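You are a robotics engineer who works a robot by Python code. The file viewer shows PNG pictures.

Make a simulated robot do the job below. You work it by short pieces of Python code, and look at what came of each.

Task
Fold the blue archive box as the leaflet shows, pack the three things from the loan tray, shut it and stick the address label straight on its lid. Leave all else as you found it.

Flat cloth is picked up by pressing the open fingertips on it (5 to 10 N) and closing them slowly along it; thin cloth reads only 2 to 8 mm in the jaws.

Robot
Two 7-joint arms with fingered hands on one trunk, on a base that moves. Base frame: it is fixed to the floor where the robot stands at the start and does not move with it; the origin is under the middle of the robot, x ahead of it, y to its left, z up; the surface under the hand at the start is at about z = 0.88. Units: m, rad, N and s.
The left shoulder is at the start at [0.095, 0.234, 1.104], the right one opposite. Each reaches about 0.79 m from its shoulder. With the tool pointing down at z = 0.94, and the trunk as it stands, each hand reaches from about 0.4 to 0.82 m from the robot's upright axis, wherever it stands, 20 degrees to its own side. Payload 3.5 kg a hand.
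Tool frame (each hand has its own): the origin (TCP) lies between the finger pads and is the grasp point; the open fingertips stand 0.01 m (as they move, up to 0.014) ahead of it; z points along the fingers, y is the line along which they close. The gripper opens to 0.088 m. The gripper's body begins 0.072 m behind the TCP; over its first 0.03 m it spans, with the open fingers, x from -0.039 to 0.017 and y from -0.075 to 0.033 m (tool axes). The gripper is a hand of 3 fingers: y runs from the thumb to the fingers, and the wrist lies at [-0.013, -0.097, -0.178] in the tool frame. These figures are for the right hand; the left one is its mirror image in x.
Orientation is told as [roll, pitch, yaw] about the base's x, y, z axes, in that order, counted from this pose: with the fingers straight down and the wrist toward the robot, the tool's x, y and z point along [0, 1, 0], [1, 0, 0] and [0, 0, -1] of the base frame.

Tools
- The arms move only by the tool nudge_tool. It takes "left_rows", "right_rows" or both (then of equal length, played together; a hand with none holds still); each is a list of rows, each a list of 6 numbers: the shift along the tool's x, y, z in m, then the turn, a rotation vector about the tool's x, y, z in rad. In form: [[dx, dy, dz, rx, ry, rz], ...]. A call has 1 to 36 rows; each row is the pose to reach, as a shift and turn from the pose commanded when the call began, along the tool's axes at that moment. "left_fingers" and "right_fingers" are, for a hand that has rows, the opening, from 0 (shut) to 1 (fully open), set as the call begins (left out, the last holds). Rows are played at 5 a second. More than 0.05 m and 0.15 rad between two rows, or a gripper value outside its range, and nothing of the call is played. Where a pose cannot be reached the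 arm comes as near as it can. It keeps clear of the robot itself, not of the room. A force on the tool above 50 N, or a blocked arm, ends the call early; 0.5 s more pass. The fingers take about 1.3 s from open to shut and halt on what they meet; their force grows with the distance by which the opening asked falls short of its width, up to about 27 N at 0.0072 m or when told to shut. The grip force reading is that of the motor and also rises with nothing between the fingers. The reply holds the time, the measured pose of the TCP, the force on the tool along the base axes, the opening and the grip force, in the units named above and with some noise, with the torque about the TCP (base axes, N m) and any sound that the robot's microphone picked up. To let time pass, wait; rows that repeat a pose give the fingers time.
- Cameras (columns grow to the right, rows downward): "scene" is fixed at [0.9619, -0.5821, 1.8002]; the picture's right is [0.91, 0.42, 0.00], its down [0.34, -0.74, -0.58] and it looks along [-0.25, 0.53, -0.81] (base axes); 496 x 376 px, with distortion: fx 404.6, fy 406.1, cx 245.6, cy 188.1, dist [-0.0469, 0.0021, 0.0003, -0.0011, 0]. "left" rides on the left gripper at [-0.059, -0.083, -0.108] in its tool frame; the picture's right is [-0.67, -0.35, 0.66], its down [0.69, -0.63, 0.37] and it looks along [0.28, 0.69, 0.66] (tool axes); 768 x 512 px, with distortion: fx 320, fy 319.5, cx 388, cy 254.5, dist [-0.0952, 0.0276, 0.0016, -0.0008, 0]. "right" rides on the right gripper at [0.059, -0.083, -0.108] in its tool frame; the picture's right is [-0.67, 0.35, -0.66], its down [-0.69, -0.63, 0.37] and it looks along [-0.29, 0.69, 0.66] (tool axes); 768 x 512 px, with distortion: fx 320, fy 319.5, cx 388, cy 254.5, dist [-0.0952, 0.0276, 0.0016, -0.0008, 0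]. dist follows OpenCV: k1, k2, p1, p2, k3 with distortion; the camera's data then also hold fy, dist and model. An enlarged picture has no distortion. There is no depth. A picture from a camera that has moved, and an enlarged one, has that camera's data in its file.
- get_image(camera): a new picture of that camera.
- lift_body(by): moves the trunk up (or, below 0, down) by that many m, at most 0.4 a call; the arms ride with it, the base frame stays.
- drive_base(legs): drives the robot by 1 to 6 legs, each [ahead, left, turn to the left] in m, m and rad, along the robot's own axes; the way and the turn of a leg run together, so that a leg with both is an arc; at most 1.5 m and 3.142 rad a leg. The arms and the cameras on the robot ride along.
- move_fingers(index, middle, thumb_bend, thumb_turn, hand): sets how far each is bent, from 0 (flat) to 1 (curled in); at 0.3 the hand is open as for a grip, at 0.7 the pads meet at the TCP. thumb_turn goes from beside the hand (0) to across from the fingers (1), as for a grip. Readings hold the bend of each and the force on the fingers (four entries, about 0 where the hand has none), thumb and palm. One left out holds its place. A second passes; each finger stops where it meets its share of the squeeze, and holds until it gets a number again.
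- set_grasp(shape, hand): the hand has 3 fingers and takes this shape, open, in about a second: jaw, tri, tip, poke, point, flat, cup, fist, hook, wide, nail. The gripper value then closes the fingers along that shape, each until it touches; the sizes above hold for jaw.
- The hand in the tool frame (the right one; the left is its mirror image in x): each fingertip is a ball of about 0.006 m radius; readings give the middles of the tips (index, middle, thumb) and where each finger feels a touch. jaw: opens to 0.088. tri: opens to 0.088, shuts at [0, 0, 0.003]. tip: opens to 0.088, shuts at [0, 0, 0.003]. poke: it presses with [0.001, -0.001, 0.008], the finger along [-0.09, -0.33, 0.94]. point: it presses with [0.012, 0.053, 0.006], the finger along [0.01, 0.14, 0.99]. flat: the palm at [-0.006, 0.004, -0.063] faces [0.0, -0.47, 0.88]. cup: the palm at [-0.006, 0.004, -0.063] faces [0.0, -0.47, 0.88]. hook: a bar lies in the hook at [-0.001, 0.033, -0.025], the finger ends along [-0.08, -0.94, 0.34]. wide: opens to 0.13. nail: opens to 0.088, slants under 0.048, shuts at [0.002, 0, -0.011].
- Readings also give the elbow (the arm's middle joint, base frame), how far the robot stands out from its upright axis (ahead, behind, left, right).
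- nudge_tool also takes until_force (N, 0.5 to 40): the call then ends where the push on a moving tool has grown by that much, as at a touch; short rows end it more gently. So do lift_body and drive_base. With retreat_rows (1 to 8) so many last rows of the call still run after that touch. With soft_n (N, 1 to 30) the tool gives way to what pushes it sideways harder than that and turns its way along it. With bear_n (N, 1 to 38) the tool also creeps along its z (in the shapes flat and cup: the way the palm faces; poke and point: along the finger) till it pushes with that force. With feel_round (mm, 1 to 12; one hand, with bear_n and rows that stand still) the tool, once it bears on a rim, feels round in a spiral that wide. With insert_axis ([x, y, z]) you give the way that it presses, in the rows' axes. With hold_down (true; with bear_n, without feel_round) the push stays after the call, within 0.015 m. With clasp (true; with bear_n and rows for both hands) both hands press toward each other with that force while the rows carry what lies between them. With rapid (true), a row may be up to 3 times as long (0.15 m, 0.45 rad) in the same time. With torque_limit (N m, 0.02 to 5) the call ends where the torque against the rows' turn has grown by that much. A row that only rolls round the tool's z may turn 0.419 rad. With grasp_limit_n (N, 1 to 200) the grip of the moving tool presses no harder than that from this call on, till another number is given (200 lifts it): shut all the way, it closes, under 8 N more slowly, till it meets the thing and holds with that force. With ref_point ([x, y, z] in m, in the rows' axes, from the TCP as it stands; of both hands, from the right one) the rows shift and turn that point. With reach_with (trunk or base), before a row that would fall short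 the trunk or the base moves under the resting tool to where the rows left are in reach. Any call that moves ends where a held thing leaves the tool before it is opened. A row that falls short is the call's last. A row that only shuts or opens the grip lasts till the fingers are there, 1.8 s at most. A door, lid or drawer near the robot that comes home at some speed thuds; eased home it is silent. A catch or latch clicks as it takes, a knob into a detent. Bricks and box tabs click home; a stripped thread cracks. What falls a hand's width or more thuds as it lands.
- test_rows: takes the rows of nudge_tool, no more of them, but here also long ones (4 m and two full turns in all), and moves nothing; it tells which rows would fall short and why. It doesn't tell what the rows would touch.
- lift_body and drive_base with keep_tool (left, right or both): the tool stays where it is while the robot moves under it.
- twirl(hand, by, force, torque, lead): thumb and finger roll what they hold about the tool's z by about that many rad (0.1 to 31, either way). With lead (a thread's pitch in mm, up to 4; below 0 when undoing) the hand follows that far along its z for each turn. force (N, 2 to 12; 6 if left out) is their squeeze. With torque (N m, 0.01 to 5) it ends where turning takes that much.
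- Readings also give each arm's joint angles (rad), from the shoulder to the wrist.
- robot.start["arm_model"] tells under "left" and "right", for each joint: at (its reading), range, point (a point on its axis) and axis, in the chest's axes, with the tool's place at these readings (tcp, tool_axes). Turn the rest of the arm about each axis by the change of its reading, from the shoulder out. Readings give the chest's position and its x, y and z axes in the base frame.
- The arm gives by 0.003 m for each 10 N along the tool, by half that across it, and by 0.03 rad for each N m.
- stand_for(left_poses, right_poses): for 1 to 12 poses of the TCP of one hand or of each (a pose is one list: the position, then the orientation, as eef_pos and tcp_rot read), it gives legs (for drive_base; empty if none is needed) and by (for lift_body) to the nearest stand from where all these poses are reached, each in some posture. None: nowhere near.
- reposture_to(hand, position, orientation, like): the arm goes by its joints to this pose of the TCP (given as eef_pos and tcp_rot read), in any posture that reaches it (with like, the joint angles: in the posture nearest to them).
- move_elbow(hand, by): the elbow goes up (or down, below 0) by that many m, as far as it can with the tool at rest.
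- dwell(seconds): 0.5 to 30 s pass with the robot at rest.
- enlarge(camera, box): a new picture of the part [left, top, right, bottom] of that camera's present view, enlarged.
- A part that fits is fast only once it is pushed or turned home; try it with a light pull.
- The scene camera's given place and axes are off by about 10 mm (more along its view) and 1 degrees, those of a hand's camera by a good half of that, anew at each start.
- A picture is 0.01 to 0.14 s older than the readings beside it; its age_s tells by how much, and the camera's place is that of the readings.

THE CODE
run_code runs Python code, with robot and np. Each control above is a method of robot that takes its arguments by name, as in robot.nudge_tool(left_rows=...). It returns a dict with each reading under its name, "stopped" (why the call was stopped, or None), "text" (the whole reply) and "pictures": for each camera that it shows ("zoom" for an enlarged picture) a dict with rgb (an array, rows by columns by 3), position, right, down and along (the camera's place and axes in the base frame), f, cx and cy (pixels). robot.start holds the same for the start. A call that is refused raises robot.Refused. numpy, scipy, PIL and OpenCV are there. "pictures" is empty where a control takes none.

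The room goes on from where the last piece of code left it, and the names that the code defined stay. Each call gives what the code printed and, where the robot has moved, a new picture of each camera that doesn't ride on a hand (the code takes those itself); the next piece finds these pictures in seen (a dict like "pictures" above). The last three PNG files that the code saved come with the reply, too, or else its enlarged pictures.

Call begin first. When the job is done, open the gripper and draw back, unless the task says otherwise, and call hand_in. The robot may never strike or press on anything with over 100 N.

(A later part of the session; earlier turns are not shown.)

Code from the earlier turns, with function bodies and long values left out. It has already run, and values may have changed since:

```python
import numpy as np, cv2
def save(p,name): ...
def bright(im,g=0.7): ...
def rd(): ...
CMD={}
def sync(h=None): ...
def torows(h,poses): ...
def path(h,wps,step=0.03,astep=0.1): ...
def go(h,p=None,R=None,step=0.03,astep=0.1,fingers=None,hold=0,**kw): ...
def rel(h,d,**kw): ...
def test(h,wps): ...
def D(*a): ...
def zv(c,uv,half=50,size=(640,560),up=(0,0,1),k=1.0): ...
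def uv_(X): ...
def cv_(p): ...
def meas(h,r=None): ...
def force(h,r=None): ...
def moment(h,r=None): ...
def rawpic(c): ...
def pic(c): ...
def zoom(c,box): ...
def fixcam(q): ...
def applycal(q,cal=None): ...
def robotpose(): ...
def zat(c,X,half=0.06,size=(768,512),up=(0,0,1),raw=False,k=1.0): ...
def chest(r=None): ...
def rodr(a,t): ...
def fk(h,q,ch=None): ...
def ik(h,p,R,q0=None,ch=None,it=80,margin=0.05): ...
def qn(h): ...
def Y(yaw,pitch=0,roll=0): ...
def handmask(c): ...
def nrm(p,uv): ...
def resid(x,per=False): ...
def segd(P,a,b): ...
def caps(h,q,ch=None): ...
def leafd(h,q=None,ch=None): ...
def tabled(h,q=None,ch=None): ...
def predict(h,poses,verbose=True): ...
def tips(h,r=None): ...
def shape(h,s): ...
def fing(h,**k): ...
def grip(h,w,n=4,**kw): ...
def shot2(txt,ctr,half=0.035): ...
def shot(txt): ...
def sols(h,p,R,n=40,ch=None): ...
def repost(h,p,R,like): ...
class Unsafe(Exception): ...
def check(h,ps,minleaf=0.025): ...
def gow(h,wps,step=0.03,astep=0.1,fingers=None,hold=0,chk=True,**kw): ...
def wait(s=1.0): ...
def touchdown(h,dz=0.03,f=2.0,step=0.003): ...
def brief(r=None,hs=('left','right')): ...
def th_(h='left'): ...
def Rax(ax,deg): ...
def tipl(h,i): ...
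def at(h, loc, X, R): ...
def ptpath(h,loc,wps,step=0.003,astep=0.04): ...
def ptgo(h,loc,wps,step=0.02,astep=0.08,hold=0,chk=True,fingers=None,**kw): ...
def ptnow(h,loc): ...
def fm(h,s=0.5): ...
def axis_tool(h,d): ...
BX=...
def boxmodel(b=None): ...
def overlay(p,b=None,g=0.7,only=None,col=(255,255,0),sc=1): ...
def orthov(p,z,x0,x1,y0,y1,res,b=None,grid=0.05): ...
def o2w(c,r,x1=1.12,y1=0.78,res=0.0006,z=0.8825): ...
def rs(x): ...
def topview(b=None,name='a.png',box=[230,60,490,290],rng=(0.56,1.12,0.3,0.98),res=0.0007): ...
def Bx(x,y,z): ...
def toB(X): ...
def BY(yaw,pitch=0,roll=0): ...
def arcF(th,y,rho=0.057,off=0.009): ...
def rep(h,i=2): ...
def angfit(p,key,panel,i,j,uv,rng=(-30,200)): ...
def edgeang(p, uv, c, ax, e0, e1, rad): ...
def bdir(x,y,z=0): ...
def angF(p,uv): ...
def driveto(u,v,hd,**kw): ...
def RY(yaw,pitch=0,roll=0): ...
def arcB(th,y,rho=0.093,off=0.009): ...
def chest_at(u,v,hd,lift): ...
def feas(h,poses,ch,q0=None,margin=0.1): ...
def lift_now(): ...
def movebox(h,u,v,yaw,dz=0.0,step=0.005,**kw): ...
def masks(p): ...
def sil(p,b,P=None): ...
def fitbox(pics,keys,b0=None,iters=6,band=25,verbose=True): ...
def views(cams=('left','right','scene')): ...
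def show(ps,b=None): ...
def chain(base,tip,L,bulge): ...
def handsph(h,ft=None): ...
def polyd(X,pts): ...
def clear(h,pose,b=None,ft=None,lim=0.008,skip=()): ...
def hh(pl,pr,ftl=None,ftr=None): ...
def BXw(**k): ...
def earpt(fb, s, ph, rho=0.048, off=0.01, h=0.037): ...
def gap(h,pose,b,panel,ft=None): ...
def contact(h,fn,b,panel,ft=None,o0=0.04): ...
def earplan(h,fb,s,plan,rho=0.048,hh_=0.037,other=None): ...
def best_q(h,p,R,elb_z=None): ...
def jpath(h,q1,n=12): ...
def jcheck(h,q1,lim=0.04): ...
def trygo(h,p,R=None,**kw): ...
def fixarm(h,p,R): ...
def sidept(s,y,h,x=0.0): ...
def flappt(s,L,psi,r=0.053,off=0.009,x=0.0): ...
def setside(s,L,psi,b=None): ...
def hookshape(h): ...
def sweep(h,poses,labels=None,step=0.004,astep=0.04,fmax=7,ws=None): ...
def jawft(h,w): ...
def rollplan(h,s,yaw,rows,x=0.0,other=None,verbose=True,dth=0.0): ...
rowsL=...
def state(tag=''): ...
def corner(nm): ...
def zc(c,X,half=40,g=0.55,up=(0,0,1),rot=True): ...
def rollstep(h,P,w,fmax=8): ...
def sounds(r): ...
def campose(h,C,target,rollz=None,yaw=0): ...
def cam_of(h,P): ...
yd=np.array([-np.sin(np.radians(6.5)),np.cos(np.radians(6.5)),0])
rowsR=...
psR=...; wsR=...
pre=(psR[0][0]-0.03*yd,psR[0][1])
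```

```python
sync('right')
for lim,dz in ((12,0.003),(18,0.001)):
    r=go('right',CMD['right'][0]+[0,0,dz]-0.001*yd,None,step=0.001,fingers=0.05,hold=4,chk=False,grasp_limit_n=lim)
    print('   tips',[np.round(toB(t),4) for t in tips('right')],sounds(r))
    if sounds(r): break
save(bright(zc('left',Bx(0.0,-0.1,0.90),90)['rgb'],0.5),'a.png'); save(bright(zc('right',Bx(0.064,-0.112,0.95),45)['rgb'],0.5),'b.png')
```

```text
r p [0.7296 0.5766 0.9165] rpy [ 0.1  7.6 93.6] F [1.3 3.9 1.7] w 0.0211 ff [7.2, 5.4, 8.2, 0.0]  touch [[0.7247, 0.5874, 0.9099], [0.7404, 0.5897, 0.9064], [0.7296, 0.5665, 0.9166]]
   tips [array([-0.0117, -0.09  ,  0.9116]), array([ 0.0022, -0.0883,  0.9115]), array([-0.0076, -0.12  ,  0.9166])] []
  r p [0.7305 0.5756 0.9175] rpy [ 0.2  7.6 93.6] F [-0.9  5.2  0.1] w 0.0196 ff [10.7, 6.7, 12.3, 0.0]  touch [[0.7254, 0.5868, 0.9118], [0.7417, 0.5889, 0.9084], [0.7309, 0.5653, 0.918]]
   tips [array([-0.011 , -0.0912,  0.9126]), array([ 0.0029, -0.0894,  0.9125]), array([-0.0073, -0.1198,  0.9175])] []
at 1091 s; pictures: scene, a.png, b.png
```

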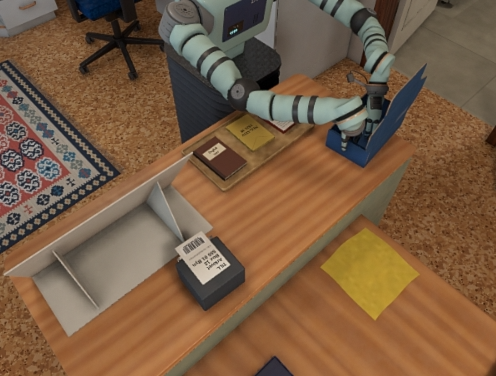

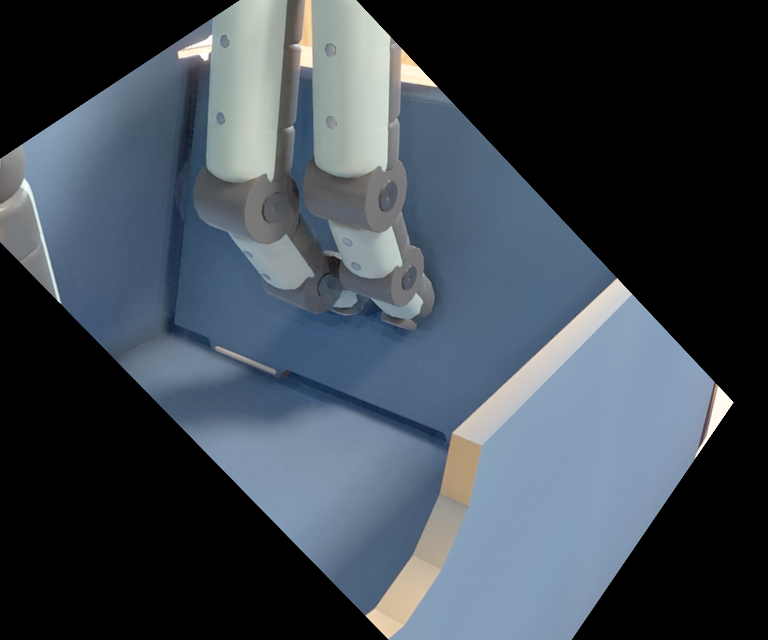

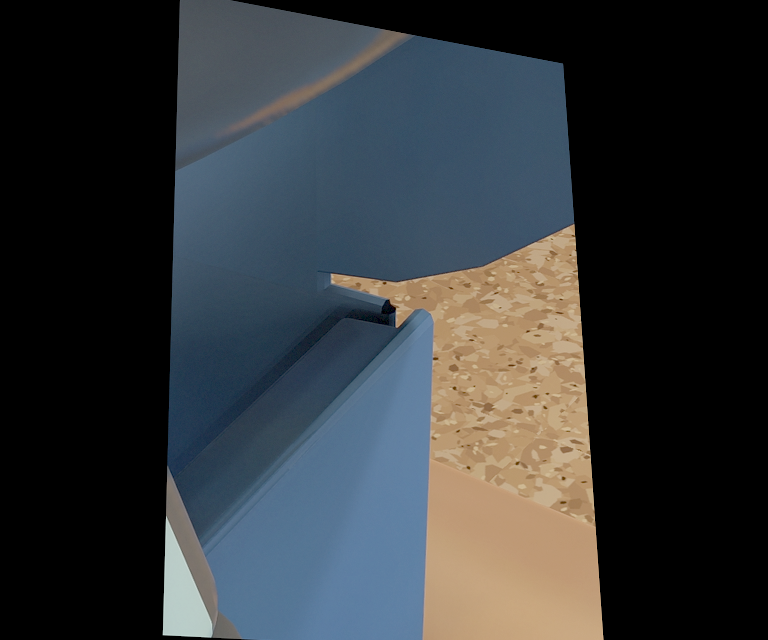

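```python
r=go('right',Bx(-0.005,-0.102,0.917),BY(87,6,0),step=0.002,fingers=0.33,hold=5,chk=False,grasp_limit_n=18)
print('   tips',[np.round(toB(t),4) for t in tips('right')],sounds(r))
sync('right')
r=go('right',Bx(-0.003,-0.101,0.904),BY(87,6,0),step=0.002,hold=1,chk=False,until_force=8)
print('   tips',[np.round(toB(t),4) for t in tips('right')],sounds(r))
sync('right')
r=go('right',Bx(-0.003,-0.106,0.905),BY(87,4,0),step=0.001,fingers=0.05,hold=4,chk=False)
print('   tips',[np.round(toB(t),4) for t in tips('right')],sounds(r))
save(bright(zc('left',Bx(0.0,-0.1,0.90),90)['rgb'],0.5),'a.png'); save(bright(zc('right',Bx(0.064,-0.112,0.95),45)['rgb'],0.5),'b.png')
```

```text
r p [0.7318 0.5753 0.9144] rpy [ 0.2  6.8 93. ] F [-0.3  2.7 -0.6] w 0.0294 ff [1.2, 0.3, 0.0, 0.0]  touch [[0.726, 0.5895, 0.9074], None, None]
   tips [array([-0.0097, -0.0864,  0.9097]), array([ 0.0046, -0.0855,  0.9092]), array([-0.0067, -0.1244,  0.9143])] []
  r p [0.7333 0.5799 0.9042] rpy [-0.3  5.6 93.6] F [-1.2 -1.1  1.6] w 0.0295 ff [0.2, 0.9, 1.6, 0.0]  touch [None, [0.741, 0.5946, 0.8981], [0.735, 0.5651, 0.9042]]
   tips [array([-0.0087, -0.0813,  0.8986]), array([ 0.0076, -0.0837,  0.8995]), array([-0.0051, -0.121 ,  0.9043])] []
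  r p [0.7339 0.5766 0.9016] rpy [ 0.5  4.2 93.3] F [-0.3 -1.7 -0.3] w 0.0201 ff [7.3, 3.6, 12.8, 0.1]  touch [[0.7279, 0.586, 0.898], [0.7433, 0.5882, 0.8966], [0.735, 0.5672, 0.9011]]
   tips [array([-0.0069, -0.0907,  0.8987]), array([ 0.0072, -0.0898,  0.8982]), array([-0.0036, -0.1186,  0.901 ])] []
at 1098 s; pictures: scene, a.png, b.png
```

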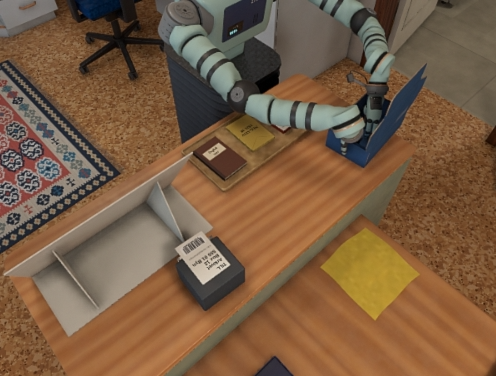

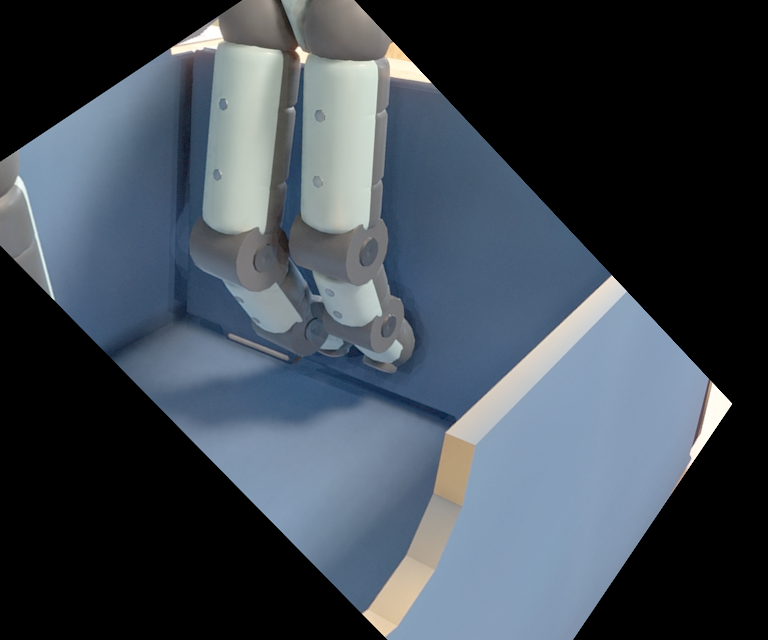

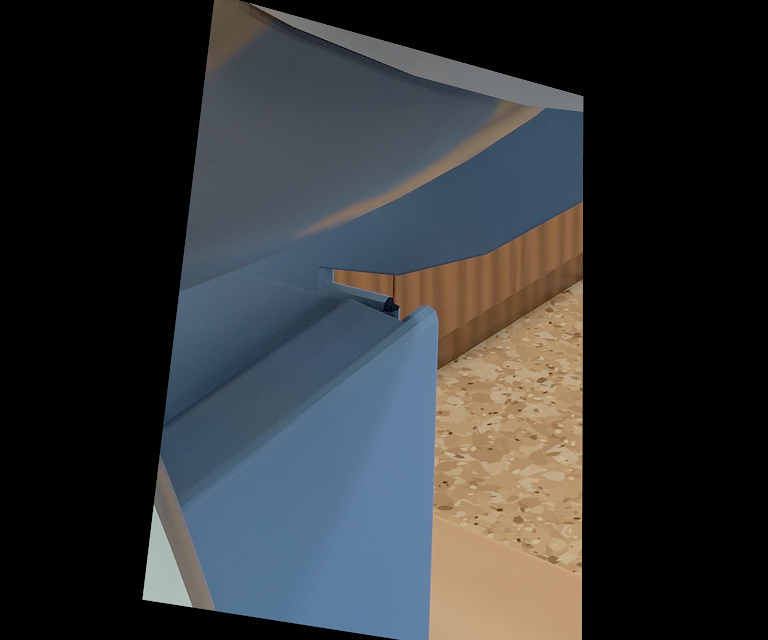

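```python
sync('right')
for k in range(3):
    r=go('right',CMD['right'][0]-0.0015*yd+[0,0,0.001],None,step=0.001,fingers=0.0,hold=3,chk=False,grasp_limit_n=20)
    print('   tips',[np.round(toB(t),4) for t in tips('right')],sounds(r))
    if sounds(r): break
save(bright(zc('left',Bx(0.0,-0.1,0.90),90)['rgb'],0.5),'a.png'); save(bright(zc('right',Bx(0.064,-0.112,0.95),45)['rgb'],0.5),'b.png')
```

```text
r p [0.7346 0.572  0.9039] rpy [ 0.3  4.4 93.1] F [ 0.4 -4.6 -2.2] w 0.0116 ff [6.9, 2.6, 14.4, 0.0]  touch [[0.729, 0.5755, 0.9012], [0.7433, 0.5764, 0.9017], [0.7355, 0.5662, 0.9037]]
   tips [array([-0.009 , -0.1003,  0.9022]), array([ 0.0063, -0.1014,  0.9014]), array([-0.0028, -0.1193,  0.9038])] []
  r p [0.7356 0.5719 0.9043] rpy [ 0.3  4.2 93.1] F [-0.9 -3.6 -1.8] w 0.0089 ff [8.3, 4.5, 16.1, 0.1]  touch [[0.7303, 0.5759, 0.9027], [0.745, 0.5769, 0.9023], [0.7373, 0.5672, 0.9034]]
  # heard: click, click
   tips [array([-0.0067, -0.102 ,  0.9017]), array([ 0.0085, -0.1009,  0.9029]), array([-0.0022, -0.1187,  0.9036])] ['heard: click, click']
at 1100 s; pictures: scene, a.png, b.png
```

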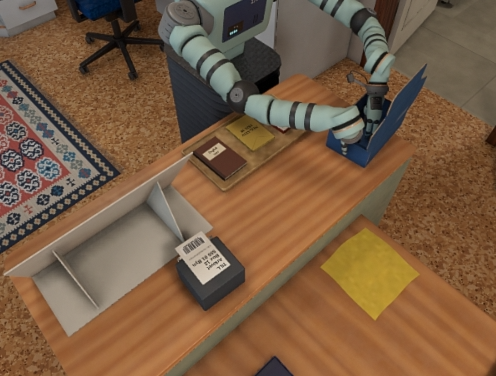

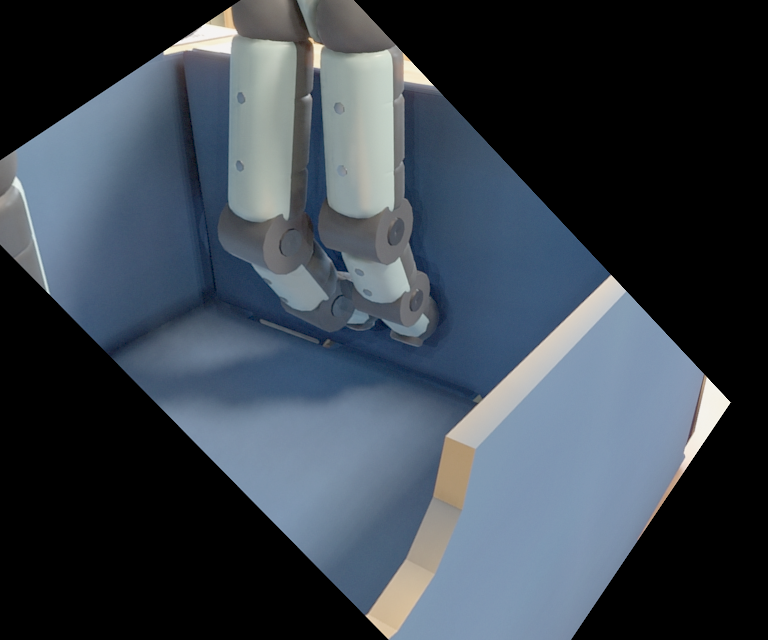

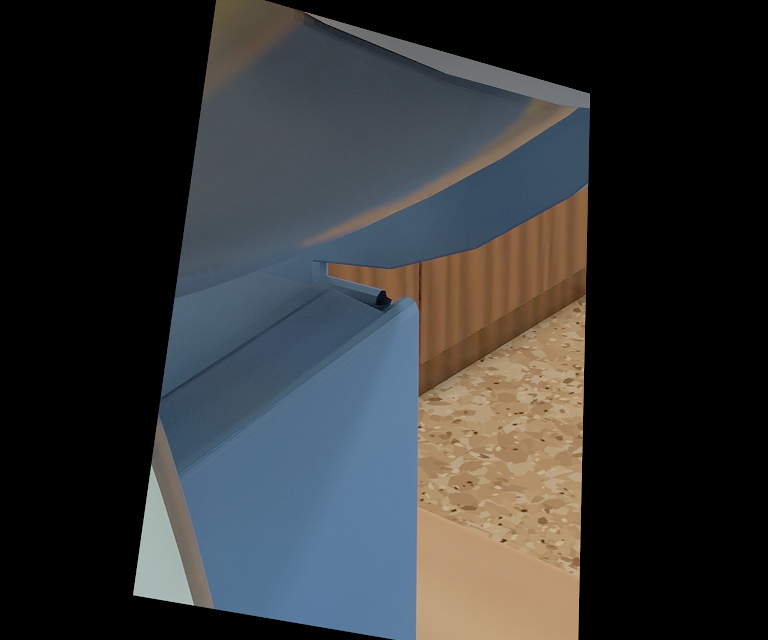

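```python
sync('right')
r=grip('right',0.35,n=7); print(sounds(r))
rel('right',[0,0,0.075],step=0.01,quiet=True)
BX.update(R=90,R1=88,R2=92,eBR=90,eFR=90,F=89)
gow('right',[(Bx(-0.03,-0.17,1.03),BY(60,-5,0))],step=0.015,quiet=True)
VW=views(); b=fitbox(VW,['u','v','yaw','lid']); show(VW,b)
save(bright(zc('left',Bx(0.0,-0.1,0.90),90)['rgb'],0.5),'a.png')
```

```text
r p [0.7353 0.5736 0.9063] rpy [ 0.4  4.1 93.2] F [ 0.3 -0.3  0.4] w 0.0307 ff [0.1, 0.1, 0.1, 0.0] 
  # heard: click, click
['heard: click, click']
{'u': 0.7269, 'v': 0.68, 'yaw': 6.9, 'lid': -0.2}
at 1107 s; pictures: scene, b.png, c.png, a.png
```

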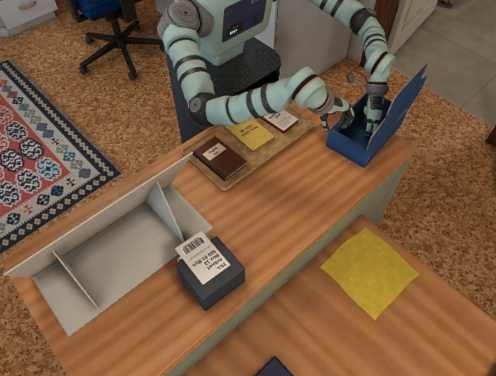

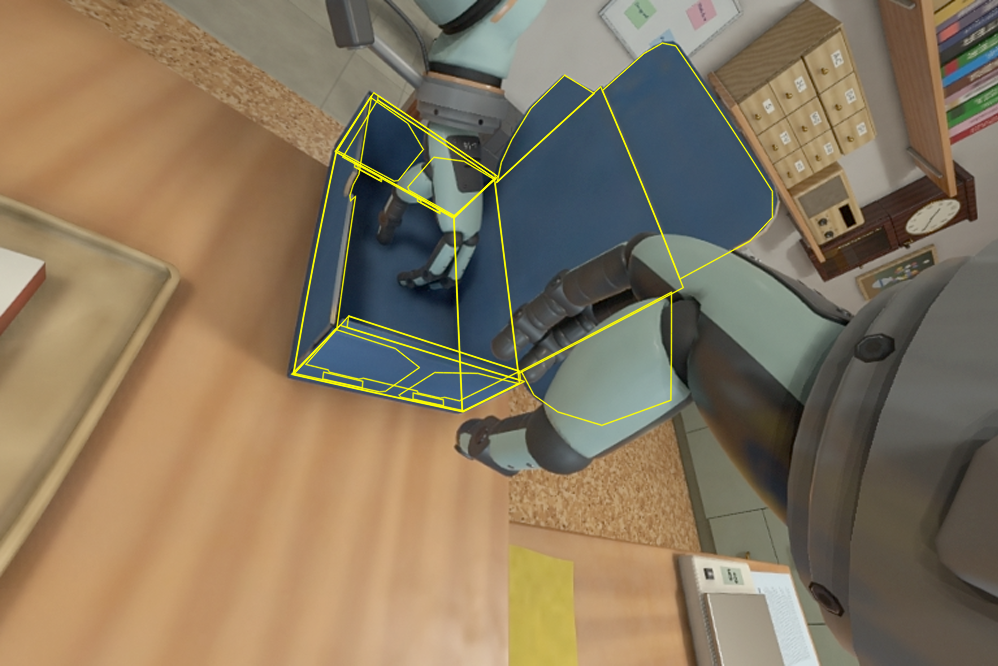

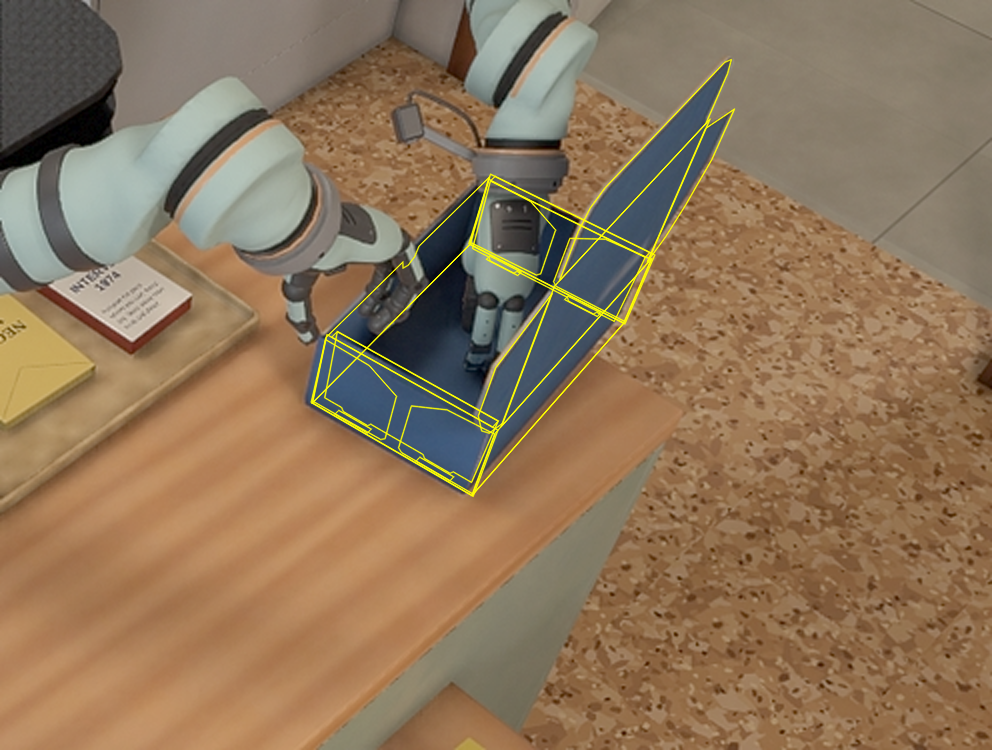

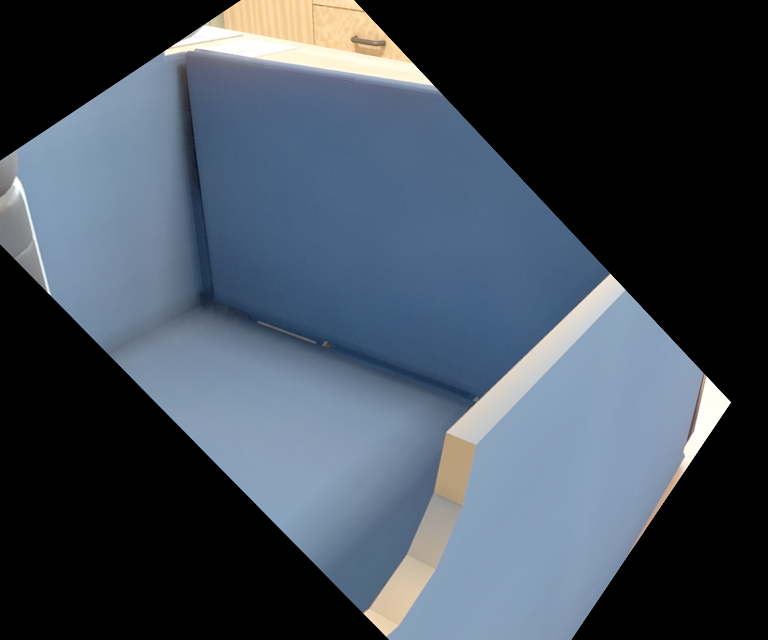

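```python
BX.update(u=0.7262,v=0.6805,yaw=6.6,lid=-0.2)
grip('right',0.6,n=4,quiet=True)
loc=(tipl('right',0)+tipl('right',1))/2
Xs_=np.array([0.738,0.5742,0.953]); print(toB(Xs_))
Rp=BY(84,-8,0)
print(hh(CMD['left'],at('right',loc,Xs_,Rp)))
ptgo('right',loc,[(Xs_+[0,0,0.04],Rp)],step=0.015,quiet=True)
sync('right'); loc=(tipl('right',0)+tipl('right',1))/2
ptgo('right',loc,[(Xs_+[0,0,0.012],Rp)],step=0.004,hold=2)
F0=force('right')
for i in range(10):
    r=go('right',CMD['right'][0]+[0,0,-0.0015],None,step=0.001,hold=1,chk=False,quiet=True)
    print(i,np.round([toB(t) for t in tips('right')[:2]],4).tolist(),np.round(force('right')-F0,1),r['right_finger forces'][:2],sounds(r))
    if force('right')[2]>15: break
save(bright(zc('left',Bx(0.0,-0.1,0.90),90)['rgb'],0.5),'a.png')
r=rel('right',[0,0,0.02],step=0.003,chk=False); print(sounds(r))
save(bright(zc('left',Bx(0.0,-0.1,0.90),90)['rgb'],0.5),'b.png')
```

```text
[-5.00e-04 -1.07e-01  9.53e-01]
(66, 'idx0', 'mid1')
  r p [0.7346 0.5423 0.9629] rpy [ 0.2 -7.7 90.6] F [-0.4  0.2  0.7] w 0.0507 ff [0.0, 0.0, 0.0, 0.0] 
0 [[-0.0081, -0.106, 0.9617], [0.0064, -0.1069, 0.9623]] [ 0.6 -0.3  0.2] [0.0, 0.0] []
1 [[-0.0079, -0.105, 0.9606], [0.0066, -0.1059, 0.9612]] [ 1.1 -0.5 -0.3] [0.1, 0.1] []
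2 [[-0.0062, -0.1065, 0.9599], [0.0083, -0.1074, 0.9605]] [ 0.1 -0.3 -0.6] [0.0, 0.0] []
3 [[-0.0085, -0.1052, 0.9581], [0.0047, -0.1055, 0.9589]] [1.2 0.3 0.5] [0.0, 1.7] []
4 [[-0.0083, -0.1057, 0.9576], [0.0049, -0.1061, 0.9584]] [ 0.9 -0.3  2.9] [0.1, 3.5] []
5 [[-0.0086, -0.1051, 0.9578], [0.0047, -0.1055, 0.9587]] [-0.4 -0.3  7.6] [0.0, 8.1] []
6 [[-0.0084, -0.1068, 0.9579], [0.0061, -0.108, 0.9585]] [1.8 0.2 8.2] [0.0, 9.6] []
7 [[-0.0087, -0.1064, 0.9568], [0.0048, -0.1073, 0.9581]] [1.1 0.2 9.7] [0.4, 9.3] []
8 [[-0.0082, -0.1062, 0.9563], [0.0051, -0.107, 0.9563]] [1.9 0.9 9.8] [0.5, 11.5] []
9 [[-0.0099, -0.1065, 0.957], [0.0048, -0.1065, 0.9559]] [ 2.   0.9 12.7] [0.5, 13.1] []
  r p [0.7348 0.5404 0.9683] rpy [ 0.2 -7.8 90.6] F [-0.4 -0.1  0.4] w 0.0517 ff [0.0, 0.0, 0.0, 0.0] 
[]
at 1122 s; pictures: scene, a.png, b.png
```

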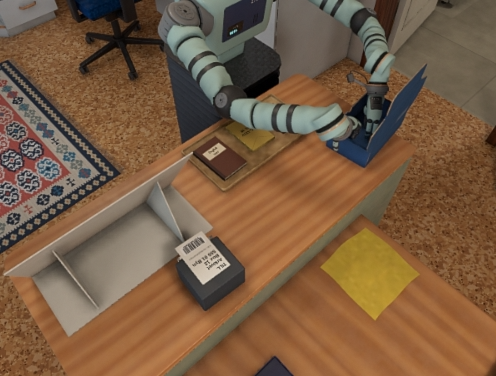

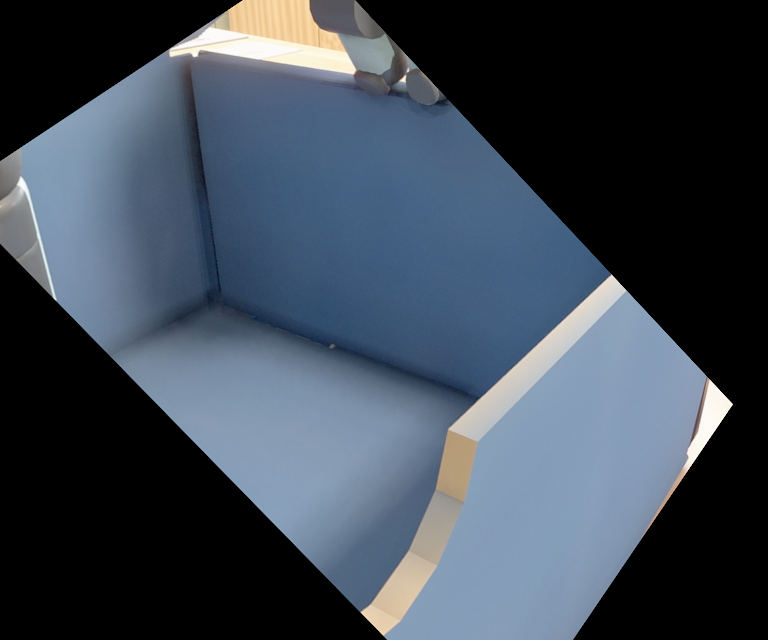

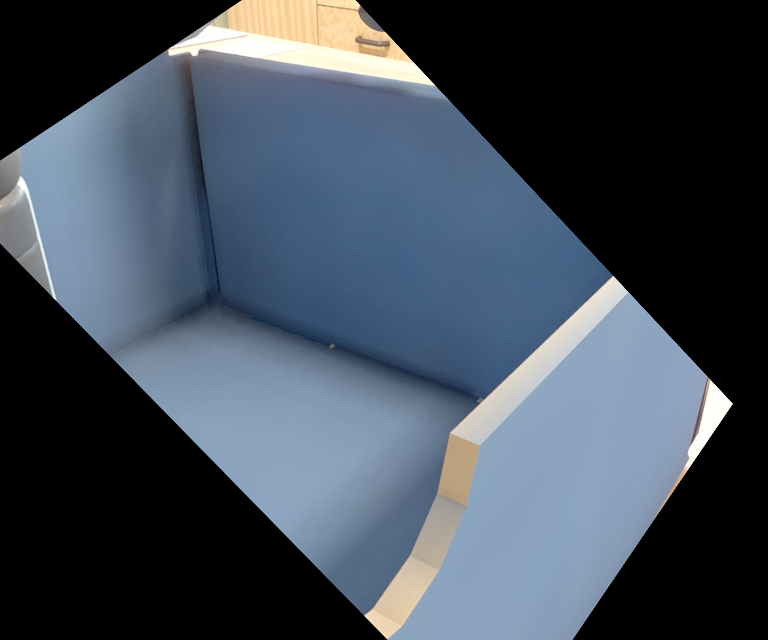

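```python
sync('left'); gow('left',[(CMD['left'][0]+[0,0,0.09],None),(CMD['left'][0]+[-0.06,0.08,0.13],None)],step=0.015,quiet=True)
sync('right')
P=(Bx(-0.01,-0.108,0.925),BY(88,3,0))
gow('right',[(P[0]+[0,0,0.05],P[1])],step=0.008,quiet=True,fingers=0.35); sync('right')
go('right',P[0],P[1],step=0.008,quiet=True)
grip('right',0.0,n=6,grasp_limit_n=12)
movebox('right',0.705,0.55,0.0,step=0.008)
VW=views(); b=fitbox(VW,['u','v','yaw','lid']); show(VW,b)
```

```text
l p [0.723  0.6902 0.9059] rpy [  0.2  -0.1 -44.1] F [-0.8 -0.9  0.2] w 0.0298 ff [0.1, 0.0, 0.0, 0.1] 
  STOPPED: stopped in row 3 (left hand): the held thing left the tool; the commanded pose is now the measured one
  r p [0.729  0.5707 0.9243] rpy [ 0.1  3.  94.9] F [ 0.1  0.2 -1. ] w 0.0031 ff [8.2, 3.8, 11.9, 0.1]  touch [[0.7228, 0.5716, 0.9199], [0.7374, 0.5743, 0.9215], [0.7301, 0.5639, 0.9231]]
  r p [0.6963 0.473  0.9307] rpy [ 0.2  0.7 89.8] F [ 0.6 21.6  0. ] w 0.0059 ff [14.4, 11.8, 4.3, 0.1]  touch [[0.69, 0.4876, 0.925], [0.7064, 0.487, 0.9238], [0.6951, 0.4777, 0.9313]]
  STOPPED: stopped in row 17 (right hand): the held thing left the tool; the commanded pose is now the measured one
{'u': 0.7016, 'v': 0.5943, 'yaw': 2.9, 'lid': -3.2}
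at 1133 s; pictures: scene, a.png, b.png, c.png
```

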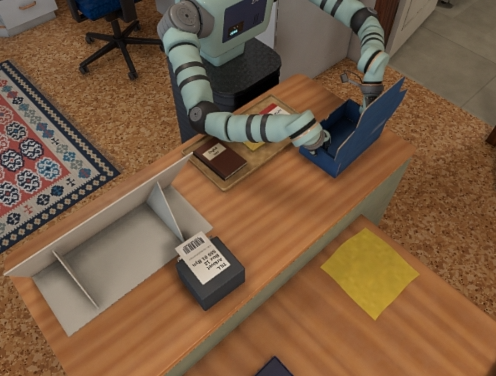

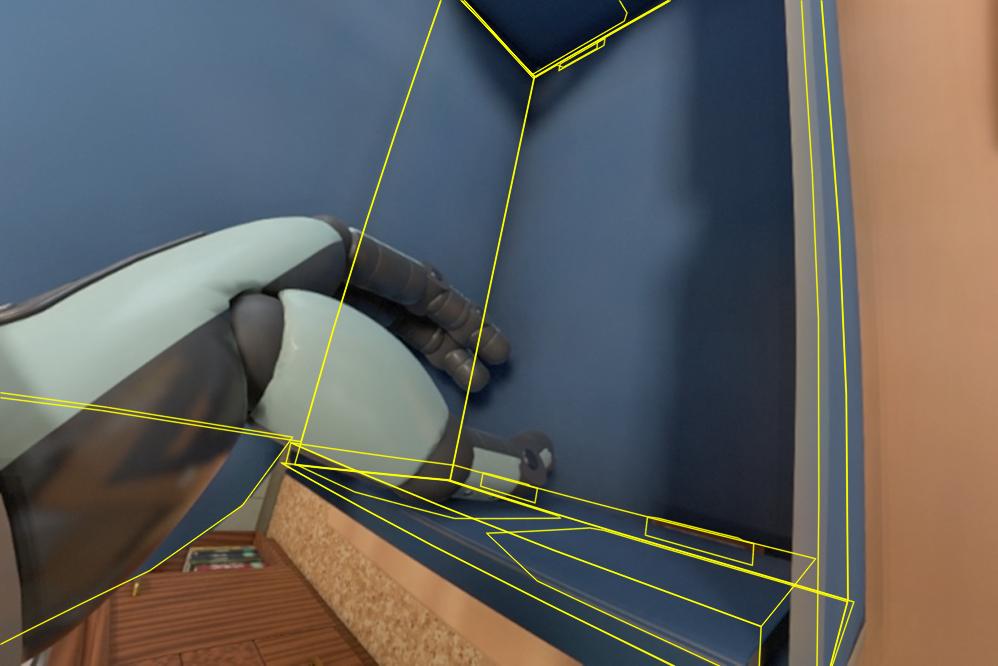

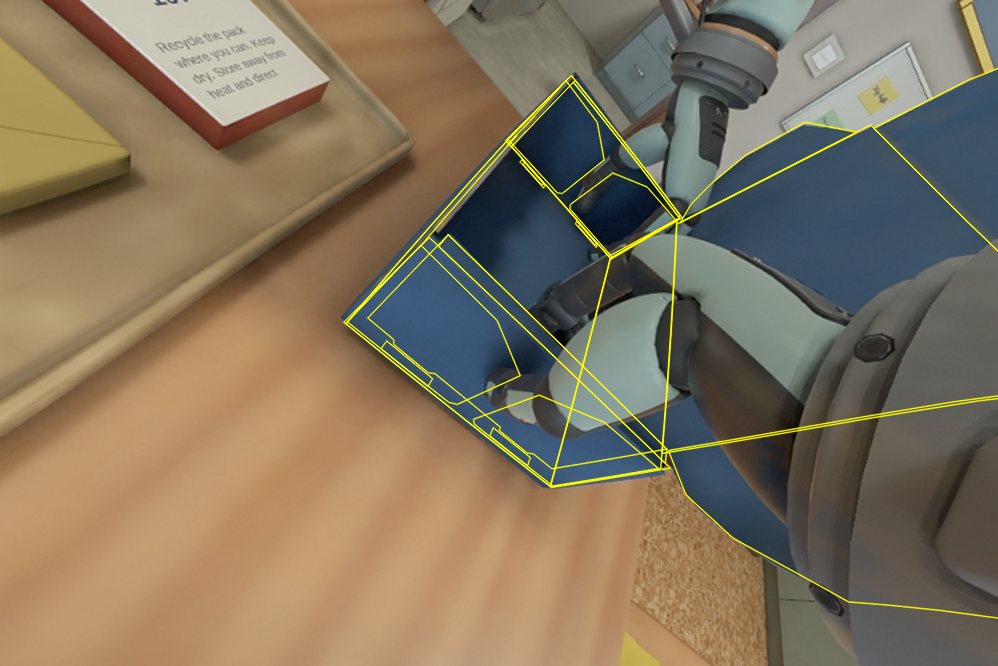

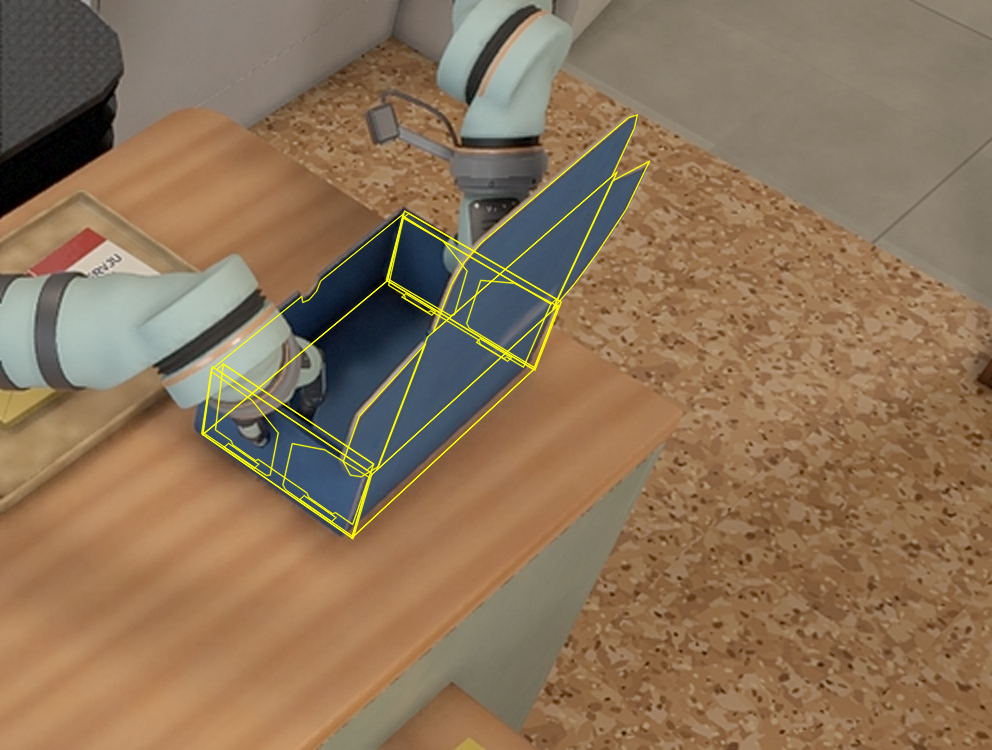

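```python
sync()
r=go('right',CMD['right'][0]+[0,0.016,-0.003],None,step=0.003,hold=2,chk=False); brief()
def mv(h,wps,step=0.02,astep=0.1,fingers=None,hold=0,fmax=6,quiet=True,chk=True,holding=False,**kw):
    # go through way points; retry after false 'held thing' stops; raise on any other stop or on force
    for p,R in wps:
        p=CMD[h][0].copy() if p is None else np.array(p,float); R=CMD[h][1] if R is None else R
        for k in range(4):
            r=go(h,p,R,step=step,astep=astep,fingers=fingers,hold=hold,quiet=True,chk=chk,**kw)
            if not r['stopped']: break
            if holding or 'held thing left' not in r['stopped']: raise Unsafe(r['stopped'])
        else: raise Unsafe('repeated stops')
        if sounds(r): print('  ',sounds(r))
        if np.linalg.norm(force(h))>fmax: brief(); raise Unsafe('force')
        e=np.linalg.norm(meas(h)[0]-p)
        if e>0.015: brief(); raise Unsafe('off by %.3f'%e)
    if not quiet: brief(r,(h,))
    return r
sync('left'); mv('left',[(CMD['left'][0]+[0,-0.008,0.01],None),(CMD['left'][0]+[0,-0.008,0.09],None),(CMD['left'][0]+[-0.05,0.09,0.14],None)],step=0.015,quiet=False)
save(bright(zc('right',Bx(0,0,0)*0+[0.70,0.715,0.915],60)['rgb'],0.5),'a.png')
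VW=views(); b=fitbox(VW,['u','v','yaw','lid'],b0=BXw(u=0.70,v=0.60,yaw=2)); save(overlay(VW[0],b,sc=1.3),'b.png'); save(overlay(VW[2],b,sc=1.5),'c.png')
```

```text
r p [0.6964 0.4852 0.9272] rpy [ 0.1  1.  89.6] F [ 0.5  9.4 -0.2] w 0.0049 ff [11.2, 7.5, 9.6, 0.0]  touch [[0.6923, 0.4955, 0.9208], [0.7069, 0.496, 0.9209], [0.6964, 0.4856, 0.9274]]
  l p [0.7203 0.675  0.9054] rpy [  2.    1.5 -42.9] F [-0.7 -9.9  0.2] w 0.0375 ff [0.1, 4.1, 9.1, 0.1]  touch [None, [0.7647, 0.6524, 0.9328], [0.693, 0.7058, 0.9506]]
  r p [0.6964 0.4852 0.9272] rpy [ 0.1  1.  89.6] F [ 0.5  9.4 -0.2] w 0.0049 ff [11.2, 7.5, 9.6, 0.0]  touch [[0.6923, 0.4955, 0.9208], [0.7069, 0.496, 0.9209], [0.6964, 0.4856, 0.9274]]
  l p [0.6712 0.7712 1.0443] rpy [  1.7   1.2 -42.9] F [-0.   0.3 -0.7] w 0.0305 ff [0.0, 0.0, 0.0, 0.0] 
{'u': 0.704, 'v': 0.5943, 'yaw': 2.7, 'lid': -0.7}
at 1140 s; pictures: scene, a.png, b.png, c.png
```

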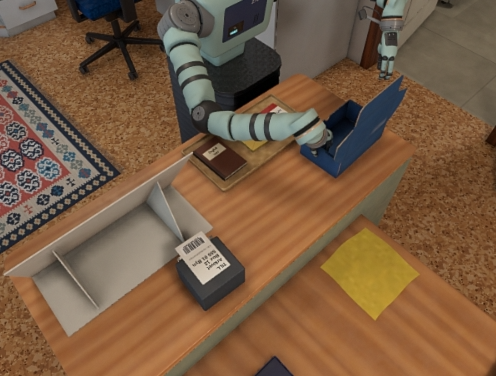

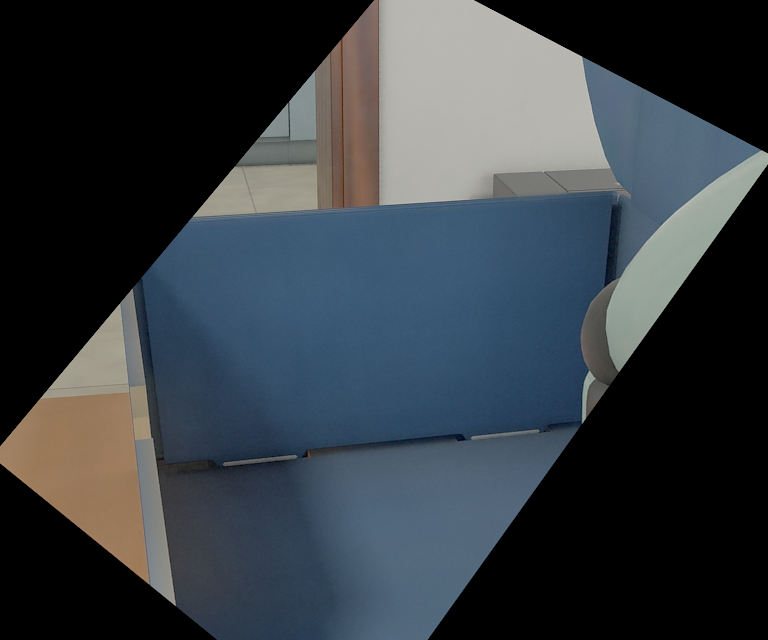

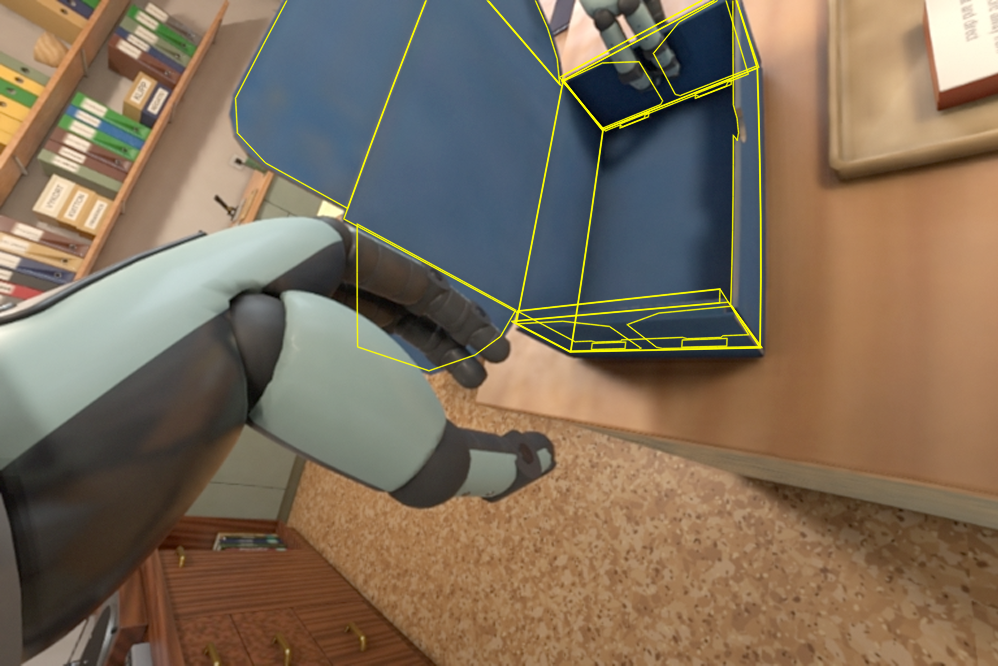

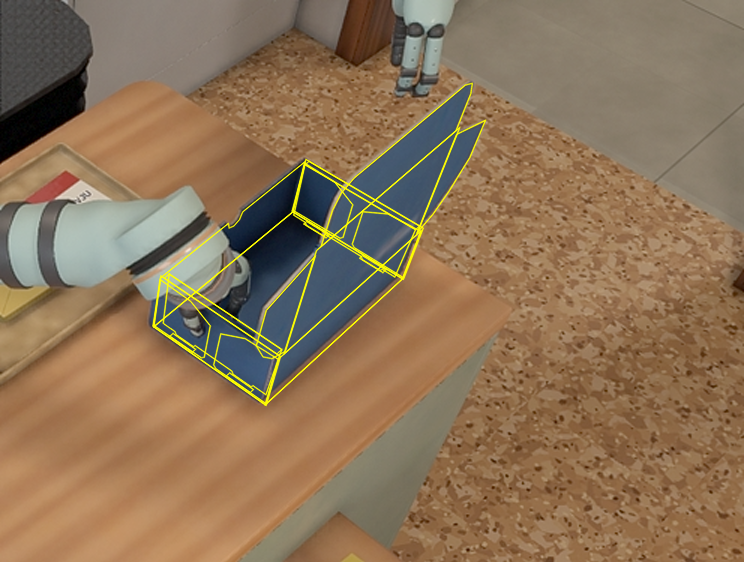

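```python
BX.update(u=b['u'],v=b['v'],yaw=b['yaw'],lid=b['lid']); sync('right')
r=movebox('right',0.705,0.555,0.0,step=0.006,until_force=8)
grip('left',0.6,n=4,quiet=True)
VW=views(); b=fitbox(VW,['u','v','yaw','lid']); BX.update(u=b['u'],v=b['v'],yaw=b['yaw'],lid=b['lid'])
loc=(tipl('left',0)+tipl('left',1))/2
Xs_=Bx(-0.01,0.1062,0.953); Rp=BY(-80,-8,0)
mv('left',[at('left',loc,Xs_+[0,0,0.05],Rp)],step=0.015); sync('left')
mv('left',[at('left',loc,Xs_+[0,0,0.014],Rp)],step=0.005,hold=2)
zl=zc('left',Xs_,60); zr=zc('right',Xs_,50); save(overlay(zl,None,g=0.5,only=['L','L1']),'a.png'); save(overlay(zr,None,g=0.5,only=['L','L1']),'b.png')
print(np.round([toB(t) for t in tips('left')],4))
```

```text
r p [0.6929 0.4457 0.9263] rpy [-0.3  1.1 87. ] F [0.5 0.3 1.7] w 0.0045 ff [8.2, 4.6, 12.1, 0.1]  touch [[0.6873, 0.4528, 0.9213], [0.7032, 0.453, 0.9205], [0.6924, 0.4427, 0.925]]
{'u': 0.7015, 'v': 0.557, 'yaw': 2.2, 'lid': -0.7}
[[-0.0161  0.1056  0.9682]
 [-0.003   0.1067  0.9671]
 [-0.0224  0.168   0.9596]]
at 1147 s; pictures: scene, a.png, b.png
```

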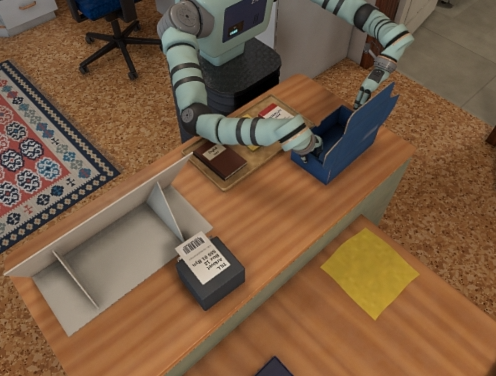

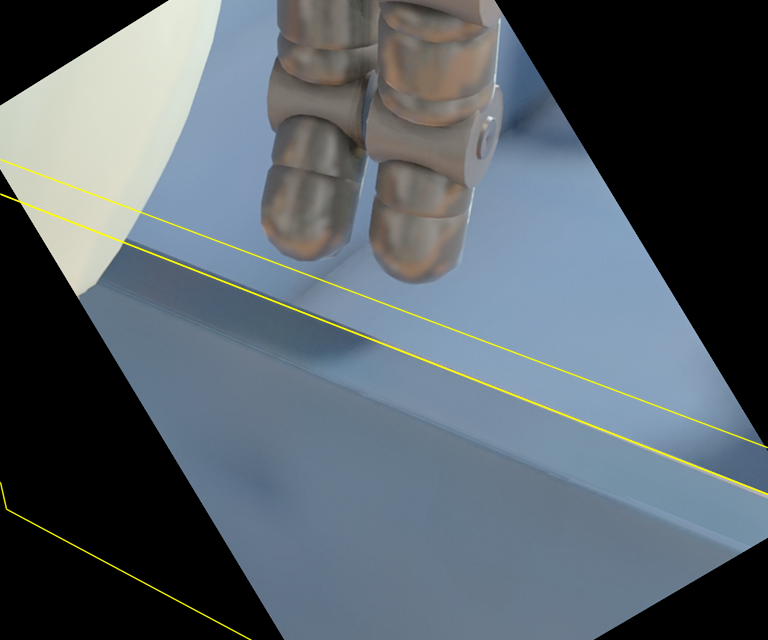

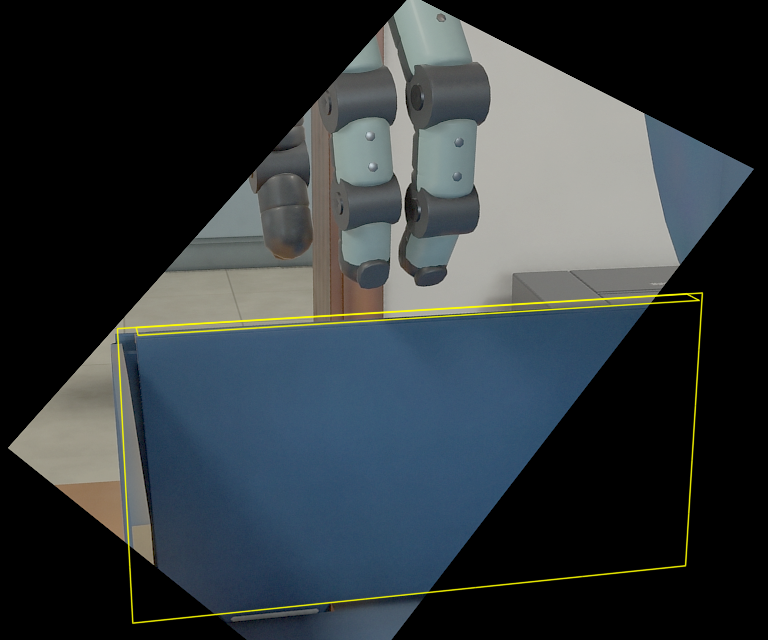

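```python
mv('left',[(CMD['left'][0]+bdir(0,0.0015,-0.004),None)],step=0.003,hold=1)
F0=force('left')
for i in range(14):
    F=force('left')-F0; Fy=F@bdir(0,1,0)
    dy=(0.0006 if Fy<-0.15*F[2] else (-0.0006 if Fy>0.15*F[2] else 0)) if F[2]>4 else 0
    r=go('left',CMD['left'][0]+[0,0,-0.0013]+bdir(0,dy,0),None,step=0.001,hold=1,chk=False,quiet=True)
    print(i,dy,np.round([toB(t) for t in tips('left')[:2]],4).tolist(),np.round(force('left')-F0,1),r['left_finger forces'][:2],sounds(r))
    if force('left')[2]>20: break
save(bright(zc('right',Bx(0,0.104,0.91),55)['rgb'],0.5),'a.png'); save(bright(zc('left',Xs_,60)['rgb'],0.5),'b.png')
```

```text
0 0 [[-0.017, 0.1065, 0.9631], [-0.004, 0.1076, 0.962]] [ 0.4 -0.3 -0.3] [0.0, 0.0] []
1 0 [[-0.0158, 0.1081, 0.9616], [-0.0028, 0.1092, 0.9605]] [ 0.3 -0.1  0.5] [0.0, 0.0] []
2 0 [[-0.0159, 0.1076, 0.9601], [-0.0029, 0.1086, 0.959]] [-0.1 -0.6  0. ] [0.0, 0.2] []
3 0 [[-0.0156, 0.1079, 0.959], [-0.0014, 0.109, 0.9598]] [ 0.3 -1.   0.6] [0.1, 1.1] []
4 0 [[-0.0164, 0.106, 0.9578], [-0.0029, 0.1082, 0.9576]] [0.9 0.6 4. ] [0.1, 3.5] []
5 0 [[-0.0163, 0.1062, 0.9577], [-0.0028, 0.1084, 0.9576]] [-0.  -1.3  5.6] [0.1, 6.1] []
6 0.0006 [[-0.0163, 0.1063, 0.9573], [-0.0027, 0.1085, 0.9572]] [-0.4 -2.2  6.1] [0.1, 6.5] ['heard: click, click']
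7 0.0006 [[-0.0169, 0.1063, 0.957], [-0.0032, 0.1072, 0.9571]] [-0.6 -1.4  7.1] [0.2, 7.5] []
8 0.0006 [[-0.0167, 0.1066, 0.957], [-0.003, 0.1075, 0.9572]] [-1.1 -2.1  8.8] [0.3, 9.5] []
9 0.0006 [[-0.0166, 0.1082, 0.9575], [-0.0027, 0.109, 0.958]] [-0.  -2.6 11.3] [0.2, 11.9] []
10 0.0006 [[-0.0169, 0.1083, 0.9571], [-0.0016, 0.1096, 0.9582]] [ 0.8 -5.1 13.8] [0.7, 14.4] []
11 0.0006 [[-0.0179, 0.1086, 0.9572], [-0.0037, 0.1092, 0.9577]] [-0.7 -5.8 15.8] [0.7, 17.1] []
12 0.0006 [[-0.0181, 0.1086, 0.9571], [-0.0039, 0.1092, 0.9577]] [ 0.6 -7.3 17.9] [0.7, 19.3] []
13 0.0006 [[-0.0178, 0.1088, 0.9568], [-0.0036, 0.1094, 0.9574]] [ 1.2 -8.5 20.1] [1.1, 21.4] []
at 1160 s; pictures: scene, a.png, b.png
```

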